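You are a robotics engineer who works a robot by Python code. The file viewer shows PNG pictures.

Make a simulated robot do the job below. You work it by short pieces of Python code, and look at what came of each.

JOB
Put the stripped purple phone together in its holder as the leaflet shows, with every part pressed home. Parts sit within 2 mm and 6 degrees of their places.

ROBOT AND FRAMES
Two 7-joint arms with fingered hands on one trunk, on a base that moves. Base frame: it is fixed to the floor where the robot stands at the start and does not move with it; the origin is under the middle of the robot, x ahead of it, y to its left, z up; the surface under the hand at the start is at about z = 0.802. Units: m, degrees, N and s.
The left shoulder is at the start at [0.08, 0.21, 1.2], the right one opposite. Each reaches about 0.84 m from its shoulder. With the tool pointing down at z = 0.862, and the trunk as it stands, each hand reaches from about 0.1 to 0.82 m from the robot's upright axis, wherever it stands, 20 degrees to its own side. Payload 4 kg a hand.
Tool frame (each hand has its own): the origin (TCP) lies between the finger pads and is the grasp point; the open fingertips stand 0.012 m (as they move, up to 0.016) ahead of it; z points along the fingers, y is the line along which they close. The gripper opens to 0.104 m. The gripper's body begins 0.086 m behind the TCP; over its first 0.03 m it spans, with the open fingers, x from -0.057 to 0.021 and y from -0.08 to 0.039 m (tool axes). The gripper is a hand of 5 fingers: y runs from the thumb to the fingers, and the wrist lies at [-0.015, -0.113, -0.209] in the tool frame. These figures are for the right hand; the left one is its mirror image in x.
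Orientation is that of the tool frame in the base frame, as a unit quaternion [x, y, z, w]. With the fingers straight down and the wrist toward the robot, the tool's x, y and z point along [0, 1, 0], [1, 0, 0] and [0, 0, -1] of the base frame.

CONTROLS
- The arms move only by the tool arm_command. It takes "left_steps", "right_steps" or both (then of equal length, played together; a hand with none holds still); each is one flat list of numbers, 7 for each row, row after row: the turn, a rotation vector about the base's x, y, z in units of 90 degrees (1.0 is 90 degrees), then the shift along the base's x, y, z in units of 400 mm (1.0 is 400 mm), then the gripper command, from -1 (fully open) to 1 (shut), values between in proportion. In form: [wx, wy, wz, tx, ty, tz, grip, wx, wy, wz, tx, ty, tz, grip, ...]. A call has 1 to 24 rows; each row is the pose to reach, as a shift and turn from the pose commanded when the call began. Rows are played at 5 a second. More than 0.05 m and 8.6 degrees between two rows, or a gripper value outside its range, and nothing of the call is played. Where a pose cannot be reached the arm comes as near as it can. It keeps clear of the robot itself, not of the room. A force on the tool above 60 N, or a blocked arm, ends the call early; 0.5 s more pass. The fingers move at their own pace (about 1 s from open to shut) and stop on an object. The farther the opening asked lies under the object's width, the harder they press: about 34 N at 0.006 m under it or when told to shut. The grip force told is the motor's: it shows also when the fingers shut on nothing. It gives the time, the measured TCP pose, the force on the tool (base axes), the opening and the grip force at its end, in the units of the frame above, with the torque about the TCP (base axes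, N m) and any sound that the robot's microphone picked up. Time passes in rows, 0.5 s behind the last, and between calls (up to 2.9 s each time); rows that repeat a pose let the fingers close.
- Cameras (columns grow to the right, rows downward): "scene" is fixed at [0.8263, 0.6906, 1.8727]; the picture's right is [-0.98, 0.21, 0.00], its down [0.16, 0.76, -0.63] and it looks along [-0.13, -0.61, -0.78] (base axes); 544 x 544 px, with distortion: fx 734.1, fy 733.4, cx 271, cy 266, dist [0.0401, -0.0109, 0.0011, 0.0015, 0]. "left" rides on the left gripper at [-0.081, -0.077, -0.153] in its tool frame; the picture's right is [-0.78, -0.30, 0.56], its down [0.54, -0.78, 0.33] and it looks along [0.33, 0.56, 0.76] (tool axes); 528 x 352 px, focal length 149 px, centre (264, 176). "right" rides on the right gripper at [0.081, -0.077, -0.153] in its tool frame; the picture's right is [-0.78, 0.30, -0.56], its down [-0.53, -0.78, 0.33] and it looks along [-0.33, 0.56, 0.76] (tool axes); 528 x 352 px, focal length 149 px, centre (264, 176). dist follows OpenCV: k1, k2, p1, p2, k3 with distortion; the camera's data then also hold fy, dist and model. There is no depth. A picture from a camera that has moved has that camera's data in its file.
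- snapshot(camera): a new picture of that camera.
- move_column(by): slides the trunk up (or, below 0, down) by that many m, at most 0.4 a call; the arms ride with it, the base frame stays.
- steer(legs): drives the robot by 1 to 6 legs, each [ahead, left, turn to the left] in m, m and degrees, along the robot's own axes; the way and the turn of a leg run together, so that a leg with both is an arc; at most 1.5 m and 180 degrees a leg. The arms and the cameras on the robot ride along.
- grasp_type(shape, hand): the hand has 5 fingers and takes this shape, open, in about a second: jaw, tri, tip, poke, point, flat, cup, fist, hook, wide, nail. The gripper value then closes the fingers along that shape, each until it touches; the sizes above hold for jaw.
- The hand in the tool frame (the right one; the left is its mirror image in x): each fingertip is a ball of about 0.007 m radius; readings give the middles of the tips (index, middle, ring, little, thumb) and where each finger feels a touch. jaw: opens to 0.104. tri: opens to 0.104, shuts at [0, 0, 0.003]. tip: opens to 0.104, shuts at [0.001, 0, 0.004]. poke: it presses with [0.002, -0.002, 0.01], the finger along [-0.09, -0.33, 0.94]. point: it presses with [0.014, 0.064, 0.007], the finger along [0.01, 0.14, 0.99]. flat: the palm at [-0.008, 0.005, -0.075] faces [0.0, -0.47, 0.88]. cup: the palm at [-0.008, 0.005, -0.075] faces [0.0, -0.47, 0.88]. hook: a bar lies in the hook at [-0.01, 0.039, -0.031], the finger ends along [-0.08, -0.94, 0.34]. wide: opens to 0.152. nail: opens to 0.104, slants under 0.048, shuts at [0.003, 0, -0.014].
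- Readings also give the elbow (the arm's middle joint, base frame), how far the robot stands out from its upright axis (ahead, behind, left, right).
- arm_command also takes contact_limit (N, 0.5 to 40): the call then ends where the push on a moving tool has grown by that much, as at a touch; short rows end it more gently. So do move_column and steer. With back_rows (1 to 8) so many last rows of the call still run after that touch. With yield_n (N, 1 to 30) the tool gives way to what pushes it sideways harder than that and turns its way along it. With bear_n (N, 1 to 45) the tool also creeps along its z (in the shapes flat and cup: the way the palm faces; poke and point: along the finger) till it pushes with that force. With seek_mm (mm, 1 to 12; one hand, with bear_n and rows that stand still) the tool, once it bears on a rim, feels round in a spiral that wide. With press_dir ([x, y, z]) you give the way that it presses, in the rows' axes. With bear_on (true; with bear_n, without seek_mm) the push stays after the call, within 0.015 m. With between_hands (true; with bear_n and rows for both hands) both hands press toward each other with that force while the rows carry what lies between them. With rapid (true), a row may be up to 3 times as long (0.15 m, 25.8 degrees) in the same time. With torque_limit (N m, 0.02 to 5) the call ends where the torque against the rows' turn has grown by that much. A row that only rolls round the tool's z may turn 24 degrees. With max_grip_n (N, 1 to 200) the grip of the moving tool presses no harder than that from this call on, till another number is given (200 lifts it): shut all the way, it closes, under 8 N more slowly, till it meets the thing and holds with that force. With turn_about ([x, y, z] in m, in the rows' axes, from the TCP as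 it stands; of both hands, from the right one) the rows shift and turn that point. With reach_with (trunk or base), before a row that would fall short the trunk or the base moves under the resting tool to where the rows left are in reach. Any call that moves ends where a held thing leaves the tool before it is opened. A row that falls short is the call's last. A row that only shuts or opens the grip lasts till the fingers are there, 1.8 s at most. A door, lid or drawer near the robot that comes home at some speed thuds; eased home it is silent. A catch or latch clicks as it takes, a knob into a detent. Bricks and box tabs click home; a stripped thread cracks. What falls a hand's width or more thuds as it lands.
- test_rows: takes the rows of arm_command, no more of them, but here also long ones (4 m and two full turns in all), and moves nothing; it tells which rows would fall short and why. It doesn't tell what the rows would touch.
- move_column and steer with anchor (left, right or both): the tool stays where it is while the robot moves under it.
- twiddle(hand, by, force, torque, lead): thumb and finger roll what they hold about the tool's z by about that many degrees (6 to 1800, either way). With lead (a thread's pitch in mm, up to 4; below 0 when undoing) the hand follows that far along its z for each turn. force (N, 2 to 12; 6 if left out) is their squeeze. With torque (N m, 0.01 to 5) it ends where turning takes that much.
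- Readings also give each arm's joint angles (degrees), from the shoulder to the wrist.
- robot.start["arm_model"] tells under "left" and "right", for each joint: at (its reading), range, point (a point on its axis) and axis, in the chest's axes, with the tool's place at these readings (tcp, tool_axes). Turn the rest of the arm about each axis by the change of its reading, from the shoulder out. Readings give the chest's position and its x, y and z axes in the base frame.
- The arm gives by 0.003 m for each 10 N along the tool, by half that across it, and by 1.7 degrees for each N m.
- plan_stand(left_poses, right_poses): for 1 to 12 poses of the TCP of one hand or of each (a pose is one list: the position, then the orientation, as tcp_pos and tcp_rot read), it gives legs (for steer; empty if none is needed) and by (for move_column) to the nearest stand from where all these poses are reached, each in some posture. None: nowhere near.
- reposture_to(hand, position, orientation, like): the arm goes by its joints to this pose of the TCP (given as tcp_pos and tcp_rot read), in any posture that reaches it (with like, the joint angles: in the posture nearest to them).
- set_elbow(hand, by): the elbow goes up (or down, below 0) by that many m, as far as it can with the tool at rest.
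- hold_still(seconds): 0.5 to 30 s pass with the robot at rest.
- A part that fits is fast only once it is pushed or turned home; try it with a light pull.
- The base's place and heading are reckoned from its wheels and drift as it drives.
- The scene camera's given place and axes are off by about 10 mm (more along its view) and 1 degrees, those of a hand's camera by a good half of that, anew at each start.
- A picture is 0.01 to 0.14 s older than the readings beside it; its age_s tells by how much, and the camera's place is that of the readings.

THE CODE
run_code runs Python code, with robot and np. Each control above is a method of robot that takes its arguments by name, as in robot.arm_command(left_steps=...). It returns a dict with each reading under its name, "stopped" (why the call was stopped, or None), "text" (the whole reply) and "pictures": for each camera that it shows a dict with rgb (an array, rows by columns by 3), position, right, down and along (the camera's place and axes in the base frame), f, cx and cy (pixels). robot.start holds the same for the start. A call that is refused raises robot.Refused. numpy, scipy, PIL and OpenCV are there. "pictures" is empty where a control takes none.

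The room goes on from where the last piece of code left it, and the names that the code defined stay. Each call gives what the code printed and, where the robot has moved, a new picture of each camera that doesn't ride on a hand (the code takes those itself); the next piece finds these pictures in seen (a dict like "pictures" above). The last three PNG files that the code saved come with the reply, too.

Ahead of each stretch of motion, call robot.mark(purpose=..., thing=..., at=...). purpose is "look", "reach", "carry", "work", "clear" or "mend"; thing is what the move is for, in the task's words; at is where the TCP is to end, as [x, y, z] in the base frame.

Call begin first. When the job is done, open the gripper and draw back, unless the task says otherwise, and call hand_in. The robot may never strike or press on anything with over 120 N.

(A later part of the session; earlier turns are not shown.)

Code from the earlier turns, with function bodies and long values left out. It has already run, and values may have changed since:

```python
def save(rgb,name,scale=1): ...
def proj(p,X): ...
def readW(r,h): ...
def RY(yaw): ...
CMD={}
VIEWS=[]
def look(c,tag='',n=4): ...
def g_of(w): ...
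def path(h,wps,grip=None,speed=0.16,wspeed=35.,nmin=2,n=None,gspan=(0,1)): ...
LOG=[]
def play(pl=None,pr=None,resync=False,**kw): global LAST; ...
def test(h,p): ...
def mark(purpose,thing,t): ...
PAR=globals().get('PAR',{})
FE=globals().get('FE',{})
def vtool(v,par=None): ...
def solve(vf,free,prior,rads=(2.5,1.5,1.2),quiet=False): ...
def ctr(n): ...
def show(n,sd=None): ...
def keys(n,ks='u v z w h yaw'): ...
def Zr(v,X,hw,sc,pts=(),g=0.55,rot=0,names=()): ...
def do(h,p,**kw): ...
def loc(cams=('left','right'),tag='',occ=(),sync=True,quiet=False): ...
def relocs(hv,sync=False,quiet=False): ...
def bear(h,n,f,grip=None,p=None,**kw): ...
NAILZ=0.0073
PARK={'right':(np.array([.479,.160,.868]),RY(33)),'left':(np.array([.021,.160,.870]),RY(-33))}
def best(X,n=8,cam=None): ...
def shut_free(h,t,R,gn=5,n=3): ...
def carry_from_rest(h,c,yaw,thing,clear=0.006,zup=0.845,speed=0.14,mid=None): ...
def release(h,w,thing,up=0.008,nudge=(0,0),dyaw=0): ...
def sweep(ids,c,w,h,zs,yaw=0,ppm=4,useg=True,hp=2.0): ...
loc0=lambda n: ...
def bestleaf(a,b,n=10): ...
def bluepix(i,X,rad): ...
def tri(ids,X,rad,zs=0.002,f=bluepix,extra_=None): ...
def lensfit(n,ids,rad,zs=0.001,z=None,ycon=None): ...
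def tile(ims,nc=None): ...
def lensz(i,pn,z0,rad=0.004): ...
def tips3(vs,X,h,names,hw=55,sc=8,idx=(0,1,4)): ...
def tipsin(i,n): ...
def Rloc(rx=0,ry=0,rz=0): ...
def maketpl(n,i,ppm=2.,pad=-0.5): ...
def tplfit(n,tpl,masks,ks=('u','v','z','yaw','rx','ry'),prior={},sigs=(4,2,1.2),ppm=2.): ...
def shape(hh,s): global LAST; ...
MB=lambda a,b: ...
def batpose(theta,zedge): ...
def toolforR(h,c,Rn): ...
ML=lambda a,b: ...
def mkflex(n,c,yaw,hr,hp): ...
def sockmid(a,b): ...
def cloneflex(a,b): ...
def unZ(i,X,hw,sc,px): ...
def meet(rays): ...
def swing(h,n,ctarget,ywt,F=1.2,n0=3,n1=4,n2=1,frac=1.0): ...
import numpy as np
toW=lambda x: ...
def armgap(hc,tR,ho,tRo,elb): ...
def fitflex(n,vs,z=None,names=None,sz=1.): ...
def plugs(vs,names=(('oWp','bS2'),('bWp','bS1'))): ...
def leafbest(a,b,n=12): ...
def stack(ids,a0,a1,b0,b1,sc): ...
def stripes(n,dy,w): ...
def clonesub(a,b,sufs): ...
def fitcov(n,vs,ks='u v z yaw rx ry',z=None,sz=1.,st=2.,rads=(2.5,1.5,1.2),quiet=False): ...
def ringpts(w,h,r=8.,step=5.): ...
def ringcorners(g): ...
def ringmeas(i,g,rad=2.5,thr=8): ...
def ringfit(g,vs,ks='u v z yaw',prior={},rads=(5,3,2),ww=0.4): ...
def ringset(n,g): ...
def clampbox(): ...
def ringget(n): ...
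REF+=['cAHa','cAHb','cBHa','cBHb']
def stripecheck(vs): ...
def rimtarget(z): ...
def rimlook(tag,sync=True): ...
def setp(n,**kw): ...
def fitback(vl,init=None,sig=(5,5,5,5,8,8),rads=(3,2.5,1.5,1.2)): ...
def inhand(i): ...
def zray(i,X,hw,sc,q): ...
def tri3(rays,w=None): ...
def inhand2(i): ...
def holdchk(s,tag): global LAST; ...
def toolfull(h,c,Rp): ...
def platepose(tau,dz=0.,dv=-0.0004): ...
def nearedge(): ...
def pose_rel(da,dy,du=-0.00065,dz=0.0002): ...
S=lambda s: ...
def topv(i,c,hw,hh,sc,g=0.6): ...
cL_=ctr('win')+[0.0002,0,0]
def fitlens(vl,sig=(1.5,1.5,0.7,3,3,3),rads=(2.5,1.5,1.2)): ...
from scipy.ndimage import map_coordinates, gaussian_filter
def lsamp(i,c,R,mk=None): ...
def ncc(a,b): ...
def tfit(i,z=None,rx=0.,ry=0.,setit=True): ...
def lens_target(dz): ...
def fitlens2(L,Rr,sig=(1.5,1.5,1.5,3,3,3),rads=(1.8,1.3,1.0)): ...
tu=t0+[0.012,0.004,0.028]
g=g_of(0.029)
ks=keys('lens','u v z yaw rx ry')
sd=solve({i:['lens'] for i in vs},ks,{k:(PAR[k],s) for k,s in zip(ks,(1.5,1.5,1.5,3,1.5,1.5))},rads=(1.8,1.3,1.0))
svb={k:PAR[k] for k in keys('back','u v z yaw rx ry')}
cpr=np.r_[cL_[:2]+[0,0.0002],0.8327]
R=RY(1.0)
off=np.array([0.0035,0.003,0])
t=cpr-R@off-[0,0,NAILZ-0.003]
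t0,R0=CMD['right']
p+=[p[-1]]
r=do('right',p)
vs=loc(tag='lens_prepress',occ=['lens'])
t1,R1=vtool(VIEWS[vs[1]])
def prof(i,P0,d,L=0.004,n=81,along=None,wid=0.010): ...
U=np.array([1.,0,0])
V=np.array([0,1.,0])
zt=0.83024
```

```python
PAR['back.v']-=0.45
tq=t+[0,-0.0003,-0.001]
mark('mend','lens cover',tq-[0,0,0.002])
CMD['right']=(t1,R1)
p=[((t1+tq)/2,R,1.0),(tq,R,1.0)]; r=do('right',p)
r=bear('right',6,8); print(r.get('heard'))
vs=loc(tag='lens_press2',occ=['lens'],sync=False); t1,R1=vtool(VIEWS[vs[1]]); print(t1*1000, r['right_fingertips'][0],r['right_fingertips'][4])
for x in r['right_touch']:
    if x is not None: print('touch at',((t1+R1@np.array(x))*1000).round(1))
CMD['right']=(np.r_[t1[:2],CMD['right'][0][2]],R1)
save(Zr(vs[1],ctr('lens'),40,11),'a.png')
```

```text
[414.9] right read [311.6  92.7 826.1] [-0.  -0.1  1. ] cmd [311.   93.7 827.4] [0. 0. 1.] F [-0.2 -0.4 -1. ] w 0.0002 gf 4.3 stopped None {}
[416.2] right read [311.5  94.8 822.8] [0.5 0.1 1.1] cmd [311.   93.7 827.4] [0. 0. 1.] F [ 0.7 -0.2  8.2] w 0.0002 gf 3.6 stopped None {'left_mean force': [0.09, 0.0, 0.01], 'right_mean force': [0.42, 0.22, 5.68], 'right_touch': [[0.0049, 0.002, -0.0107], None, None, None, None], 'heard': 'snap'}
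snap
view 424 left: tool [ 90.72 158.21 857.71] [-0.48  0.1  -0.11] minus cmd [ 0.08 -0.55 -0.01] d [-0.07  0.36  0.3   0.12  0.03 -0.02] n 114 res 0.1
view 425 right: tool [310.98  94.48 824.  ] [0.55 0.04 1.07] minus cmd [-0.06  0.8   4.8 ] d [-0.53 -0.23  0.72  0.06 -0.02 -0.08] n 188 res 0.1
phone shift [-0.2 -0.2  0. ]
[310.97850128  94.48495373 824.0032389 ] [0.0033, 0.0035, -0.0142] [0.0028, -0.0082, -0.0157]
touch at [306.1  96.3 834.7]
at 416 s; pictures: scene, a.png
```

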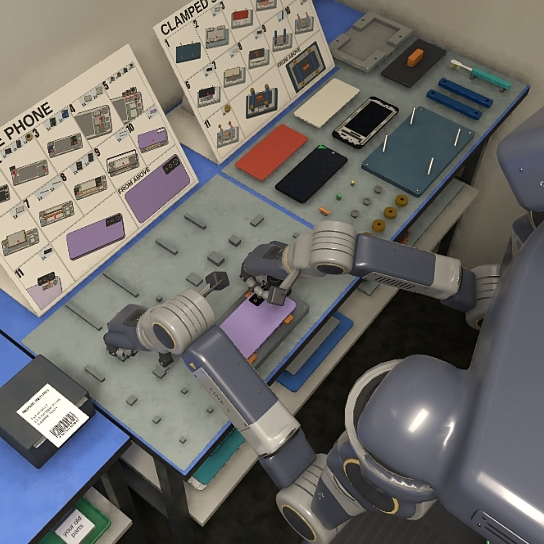

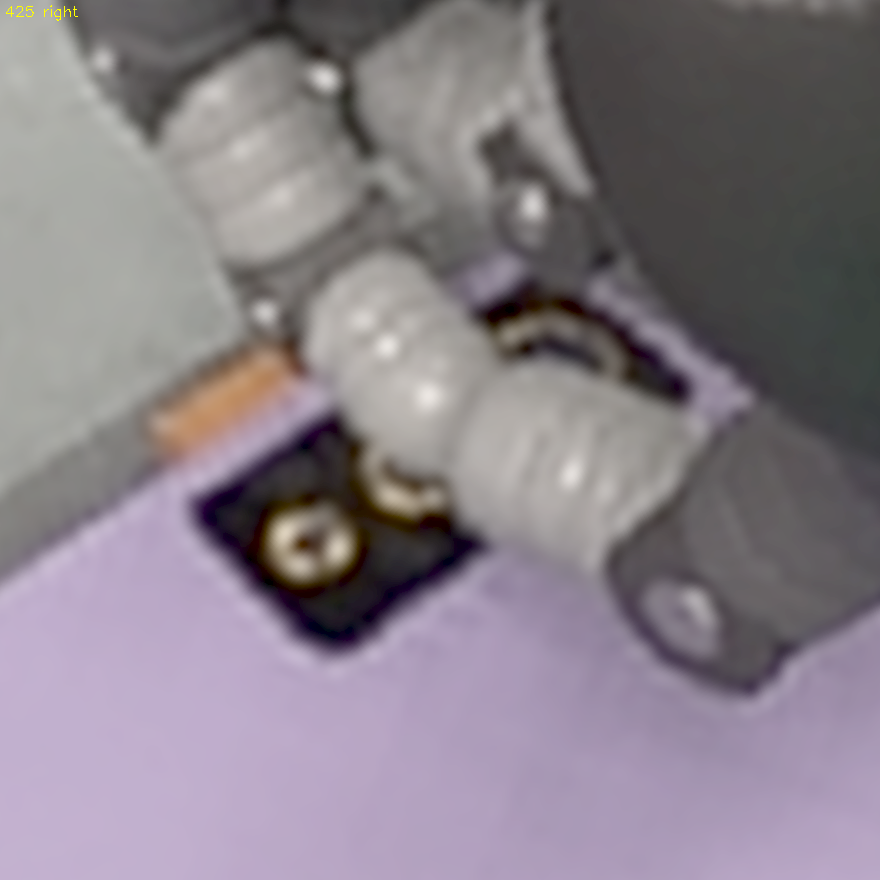

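```python
print(PARK)
t0,R0=CMD['right']; t0=np.r_[t0[:2],t1[2]]
tR=np.array([0.455,0.140,0.905]); RR=RY(18)
tL=np.array([0.045,0.140,0.905]); RL=RY(-18)
sv=CMD['right']; CMD['right']=(t0+[0,0,0.010],R0)
pr_=[(t0+[0,0,0.002],R0,1.0),(t0+[0,0,0.010],R0,1.0)]+path('right',[(t0+[0.010,0.003,0.038],RY(2)),(np.array([0.385,0.118,0.893]),RY(9)),(tR,RR)],-1.0,speed=0.12,gspan=(0.25,0.9)); CMD['right']=sv
l0,RL0=CMD['left']
pl_=path('left',[(tL,RL)],-1.0,n=len(pr_),gspan=(0.3,0.9))
test('right',pr_); test('left',pl_)
for a,b in zip(pl_,pr_): print((a[0]*1000).round(0),(b[0]*1000).round(0),round(52*(1-b[2])),round(1000*np.linalg.norm(b[0]+b[1]@np.array([0.081,-0.077,-0.153])-a[0]-a[1]@np.array([-0.081,-0.077,-0.153]))))
```

```text
{'right': (array([0.479, 0.16 , 0.868]), array([[-0.83867057, -0.54463904,  0.        ],
       [-0.54463904,  0.83867057,  0.        ],
       [ 0.        ,  0.        , -1.        ]])), 'left': (array([0.021, 0.16 , 0.87 ]), array([[-0.83867057,  0.54463904,  0.        ],
       [ 0.54463904,  0.83867057,  0.        ],
       [ 0.        ,  0.        , -1.        ]]))}
every row is in reach
right fingertips at the last pose, as now bent (base frame): [[0.592, -0.157, 0.92], [0.58, -0.164, 0.96], [0.57, -0.177, 0.967], [0.564, -0.186, 0.973], [0.582, -0.152, 0.921]]
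every row is in reach
left fingertips at the last pose, as now bent (base frame): [[0.906, 0.07, 0.901], [0.921, 0.077, 0.9], [0.919, 0.125, 0.96], [0.929, 0.13, 0.965], [0.883, 0.144, 0.902]]
[ 88. 157. 861.] [311.  94. 826.] 0 99
[ 83. 156. 865.] [311.  94. 834.] 0 99
[ 79. 154. 870.] [315.  96. 851.] 0 102
[ 73. 152. 876.] [325.  99. 866.] 0 113
[ 68. 149. 881.] [344. 105. 879.] 20 139
[ 62. 147. 887.] [371. 113. 889.] 40 176
[ 57. 145. 893.] [396. 122. 896.] 60 213
[ 52. 143. 898.] [419. 129. 901.] 80 248
[ 48. 141. 902.] [440. 135. 904.] 100 280
[ 45. 140. 905.] [455. 140. 905.] 104 304
at 416 s; pictures: scene
```

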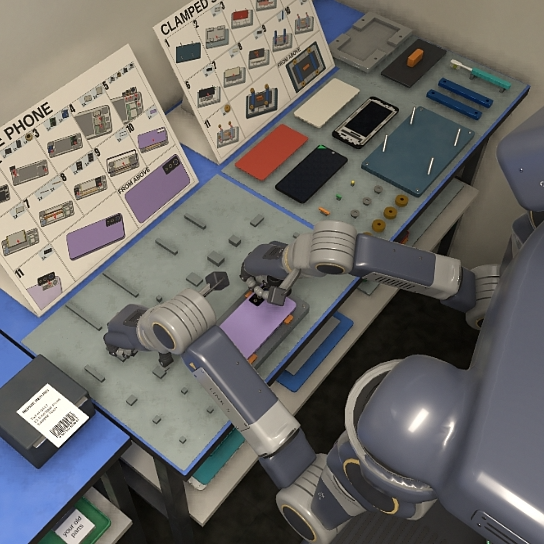

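```python
mark('clear','purple phone',tR)
r=play(pl_,pr_); print('heard',r.get('heard'))
setp('lens',u=307.5,v=96.6,z=831.7,yaw=0.15,rx=0,ry=0)
vs=loc(tag='final',occ=['lens']); v2=loc(tag='final',occ=['lens'],quiet=True)
sd=solve({i:['back'] for i in vs+v2},keys('back','u v z yaw rx ry'),{k:(PAR[k],s) for k,s in zip(keys('back','u v z yaw rx ry'),(2,2,1.5,2,1.5,1))},rads=(2,1.5,1.2)); show('back',sd)
ks=keys('lens','u v z yaw rx ry'); sd=solve({i:['lens'] for i in vs+v2},ks,{k:(PAR[k],s) for k,s in zip(ks,(1.5,1.5,1.5,3,1.5,1.5))},rads=(1.8,1.3,1.0)); show('lens',sd)
print('window',ctr('win')*1000)
save(np.vstack([topv(i,ctr('back'),105,55,5) for i in vs]),'a.png')
save(np.hstack([VIEWS[i]['rgb'] for i in vs]),'b.png',1.5)
print([(round(L['time'],1),L['heard']) for L in LOG if L.get('heard')])
```

```text
[418.7] left read [ 44.6 141.  903.7] [ -0.4  -0.2 -18. ] cmd [ 45. 140. 905.] [ -0.  -0. -18.] F [-0.4 -0.5 -0.2] w 0.0996 gf 0.0 stopped None {}
[418.7] right read [456.5 140.3 905.1] [-0.8  0.1 18.1] cmd [455. 140. 905.] [-0.  0. 18.] F [ 0.6  0.2 -0.4] w 0.0898 gf 0.1 stopped None {}
heard None
view 426 left: tool [ 44.58 140.9  903.22] [ -0.34  -0.18 -17.9 ] minus cmd [-0.42  0.9  -1.78] d [-0.32 -0.6   0.05  0.08  0.03  0.1 ] n 195 res 0.1
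view 427 right: tool [455.9  139.3  906.01] [-0.77  0.03 18.13] minus cmd [ 0.9  -0.7   1.01] d [-0.28 -0.56  0.6   0.09 -0.01 -0.05] n 205 res 0.1
phone shift [-0.2 -0.2  0. ]
fit {426: (47, 0.17), 427: (53, 0.19), 428: (47, 0.16), 429: (53, 0.18)}
back u=251.32±0.35 v=73.47±0.04 w=165.30 h=76.98 z=830.29±0.10 yaw=0.04±0.04 t=0.00 rx=0.77±0.32 ry=0.26±0.23
fit {426: (58, 0.05), 427: (60, 0.05), 428: (58, 0.06), 429: (60, 0.05)}
lens u=307.54±0.09 v=96.46±0.05 w=45.23 h=21.58 z=831.24±0.12 yaw=-0.59±0.20 t=0.00 rx=0.05±0.65 ry=0.20±0.29
window [307.54917798  96.11692434 830.34216627]
[(108.9, 'snap'), (126.0, 'snap'), (142.3, 'snap'), (157.1, 'snap'), (171.9, 'snap'), (187.5, 'snap'), (197.6, 'snap'), (209.6, 'snap'), (272.9, 'snap'), (302.2, 'snap'), (320.4, 'snap'), (342.1, 'snap'), (373.1, 'snap'), (397.1, 'snap'), (409.0, 'snap'), (412.7, 'pop'), (416.2, 'snap')]
at 419 s; pictures: scene, a.png, b.png
```

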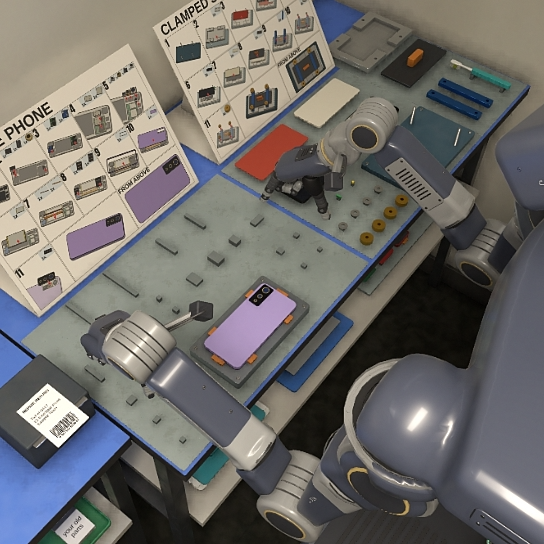

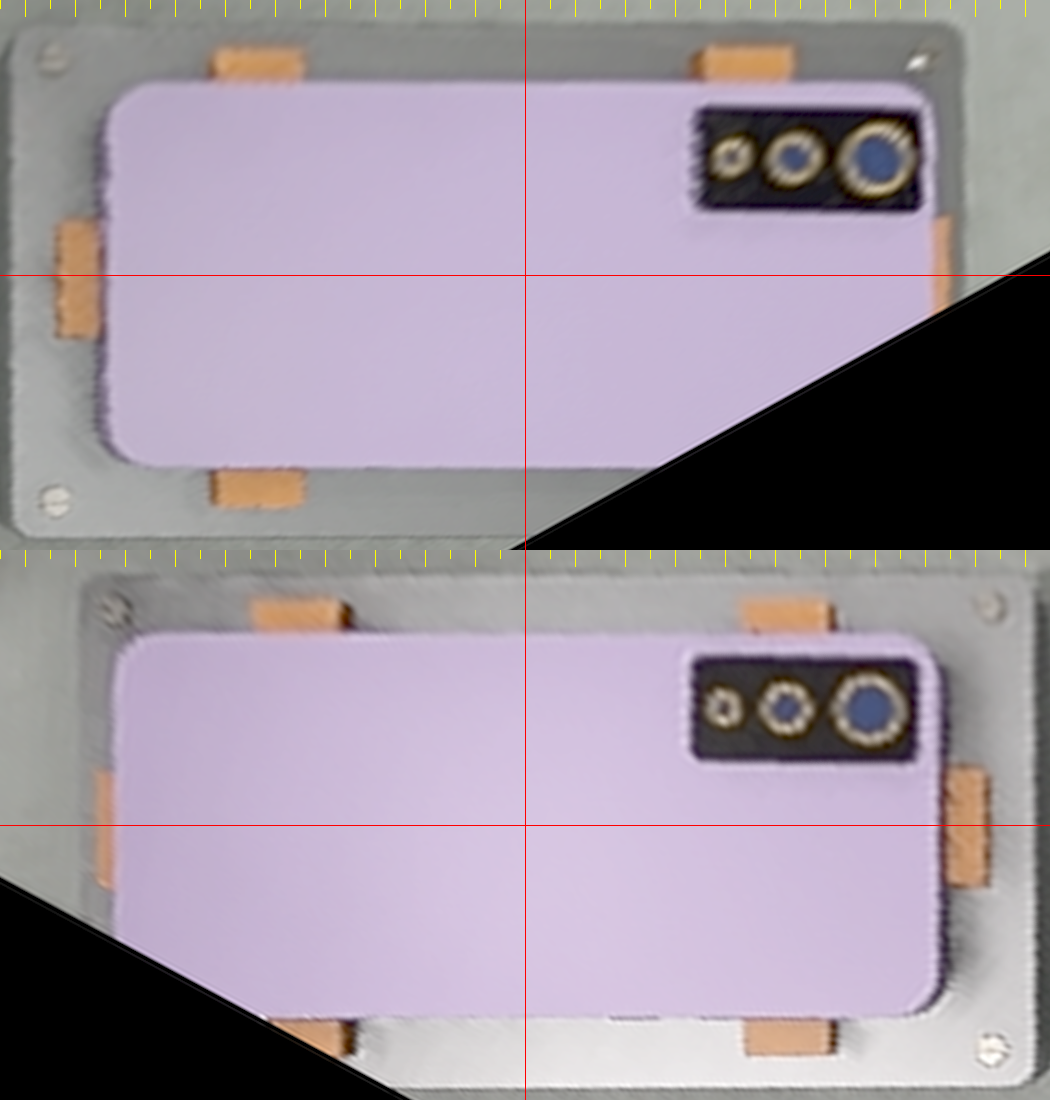

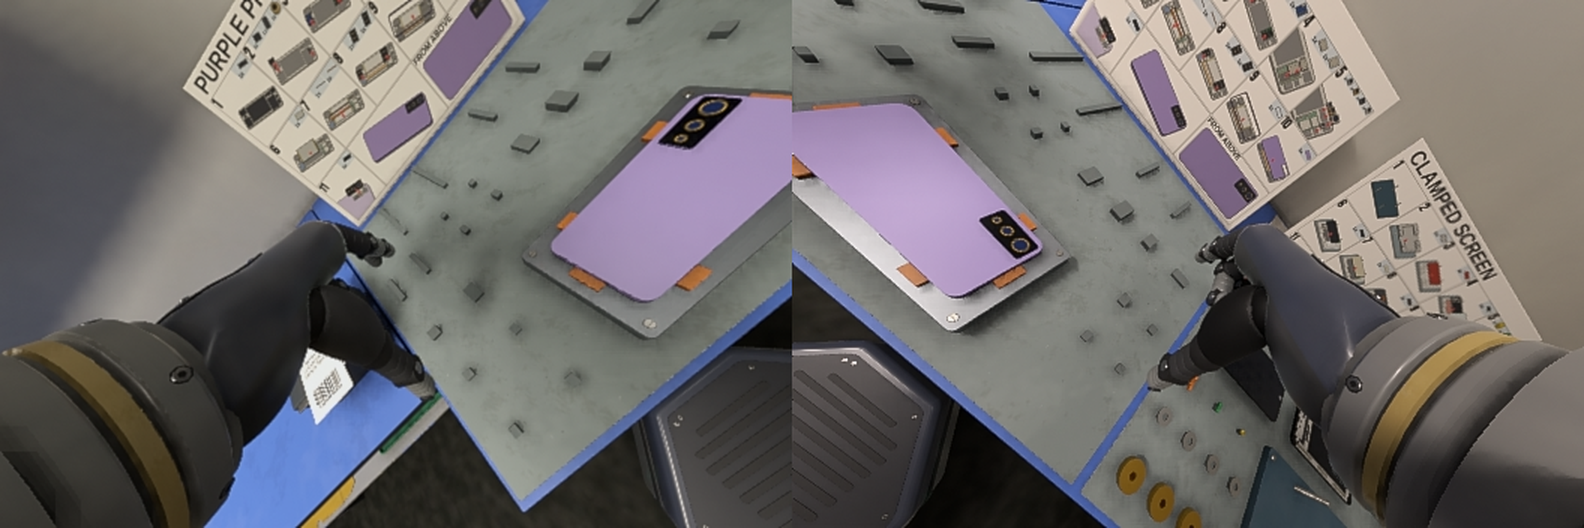

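```python
v=look('scene','final')
s0=[w for w in VIEWS if w['cam']=='scene'][0]
print(s0['id'],s0.get('tag'))
save(np.hstack([s0['rgb'],v['rgb']]),'a.png',1.6)
im=VIEWS[427]['rgb']; save(im[20:160,200:340],'b.png',6)
```

```text
0 start
at 419 s; pictures: a.png, b.png
```

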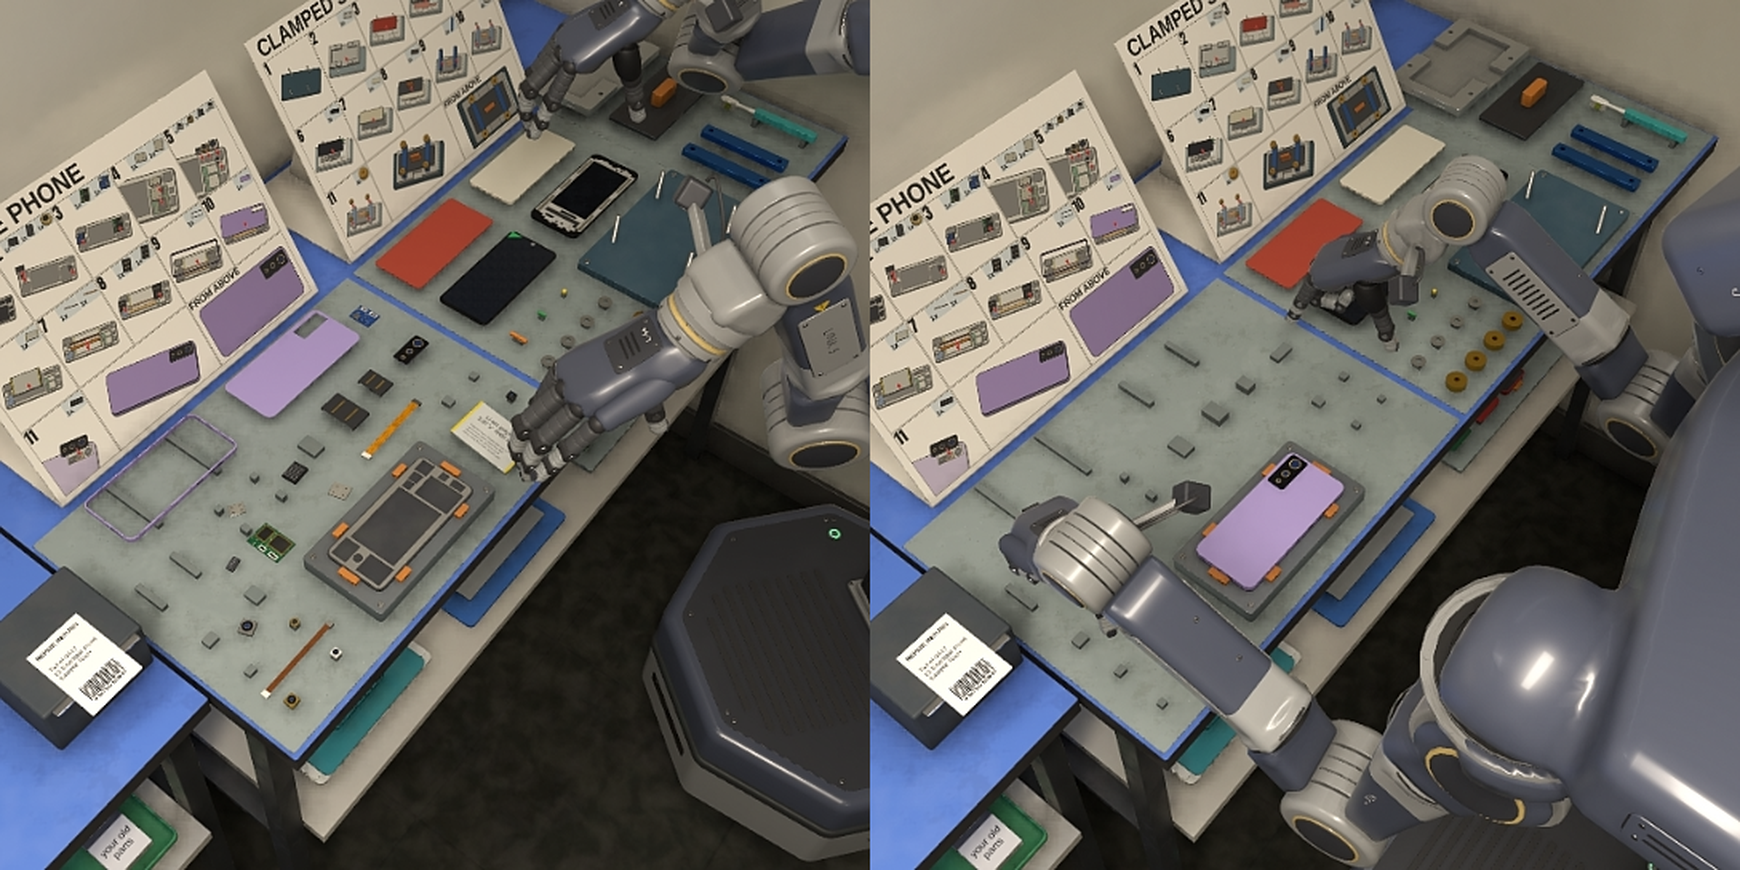

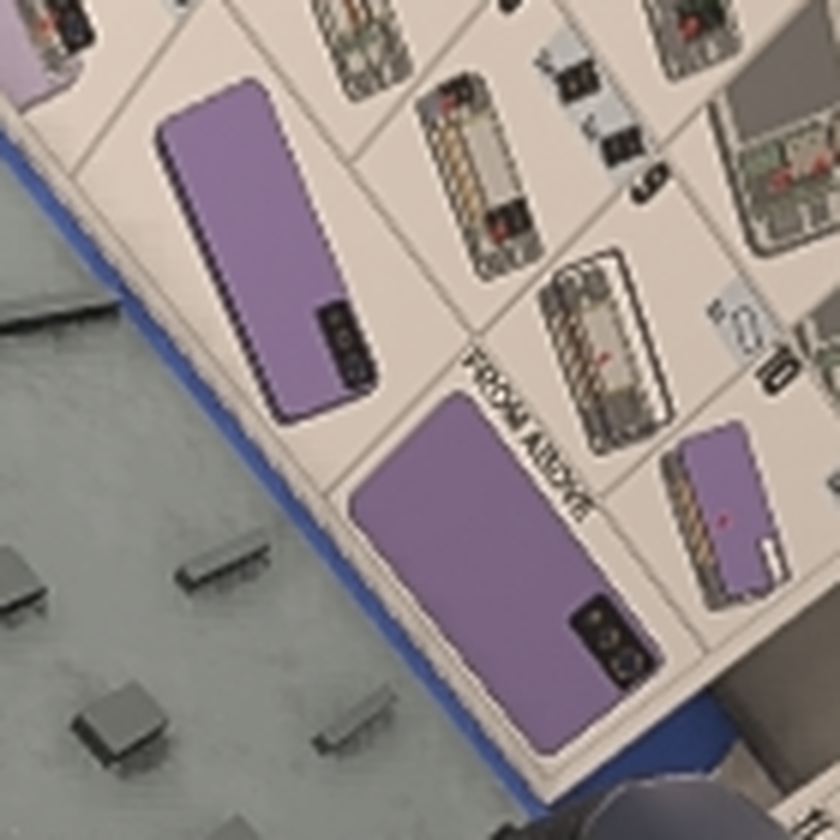

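Request:
hand_in()

```text
Handed in.
```

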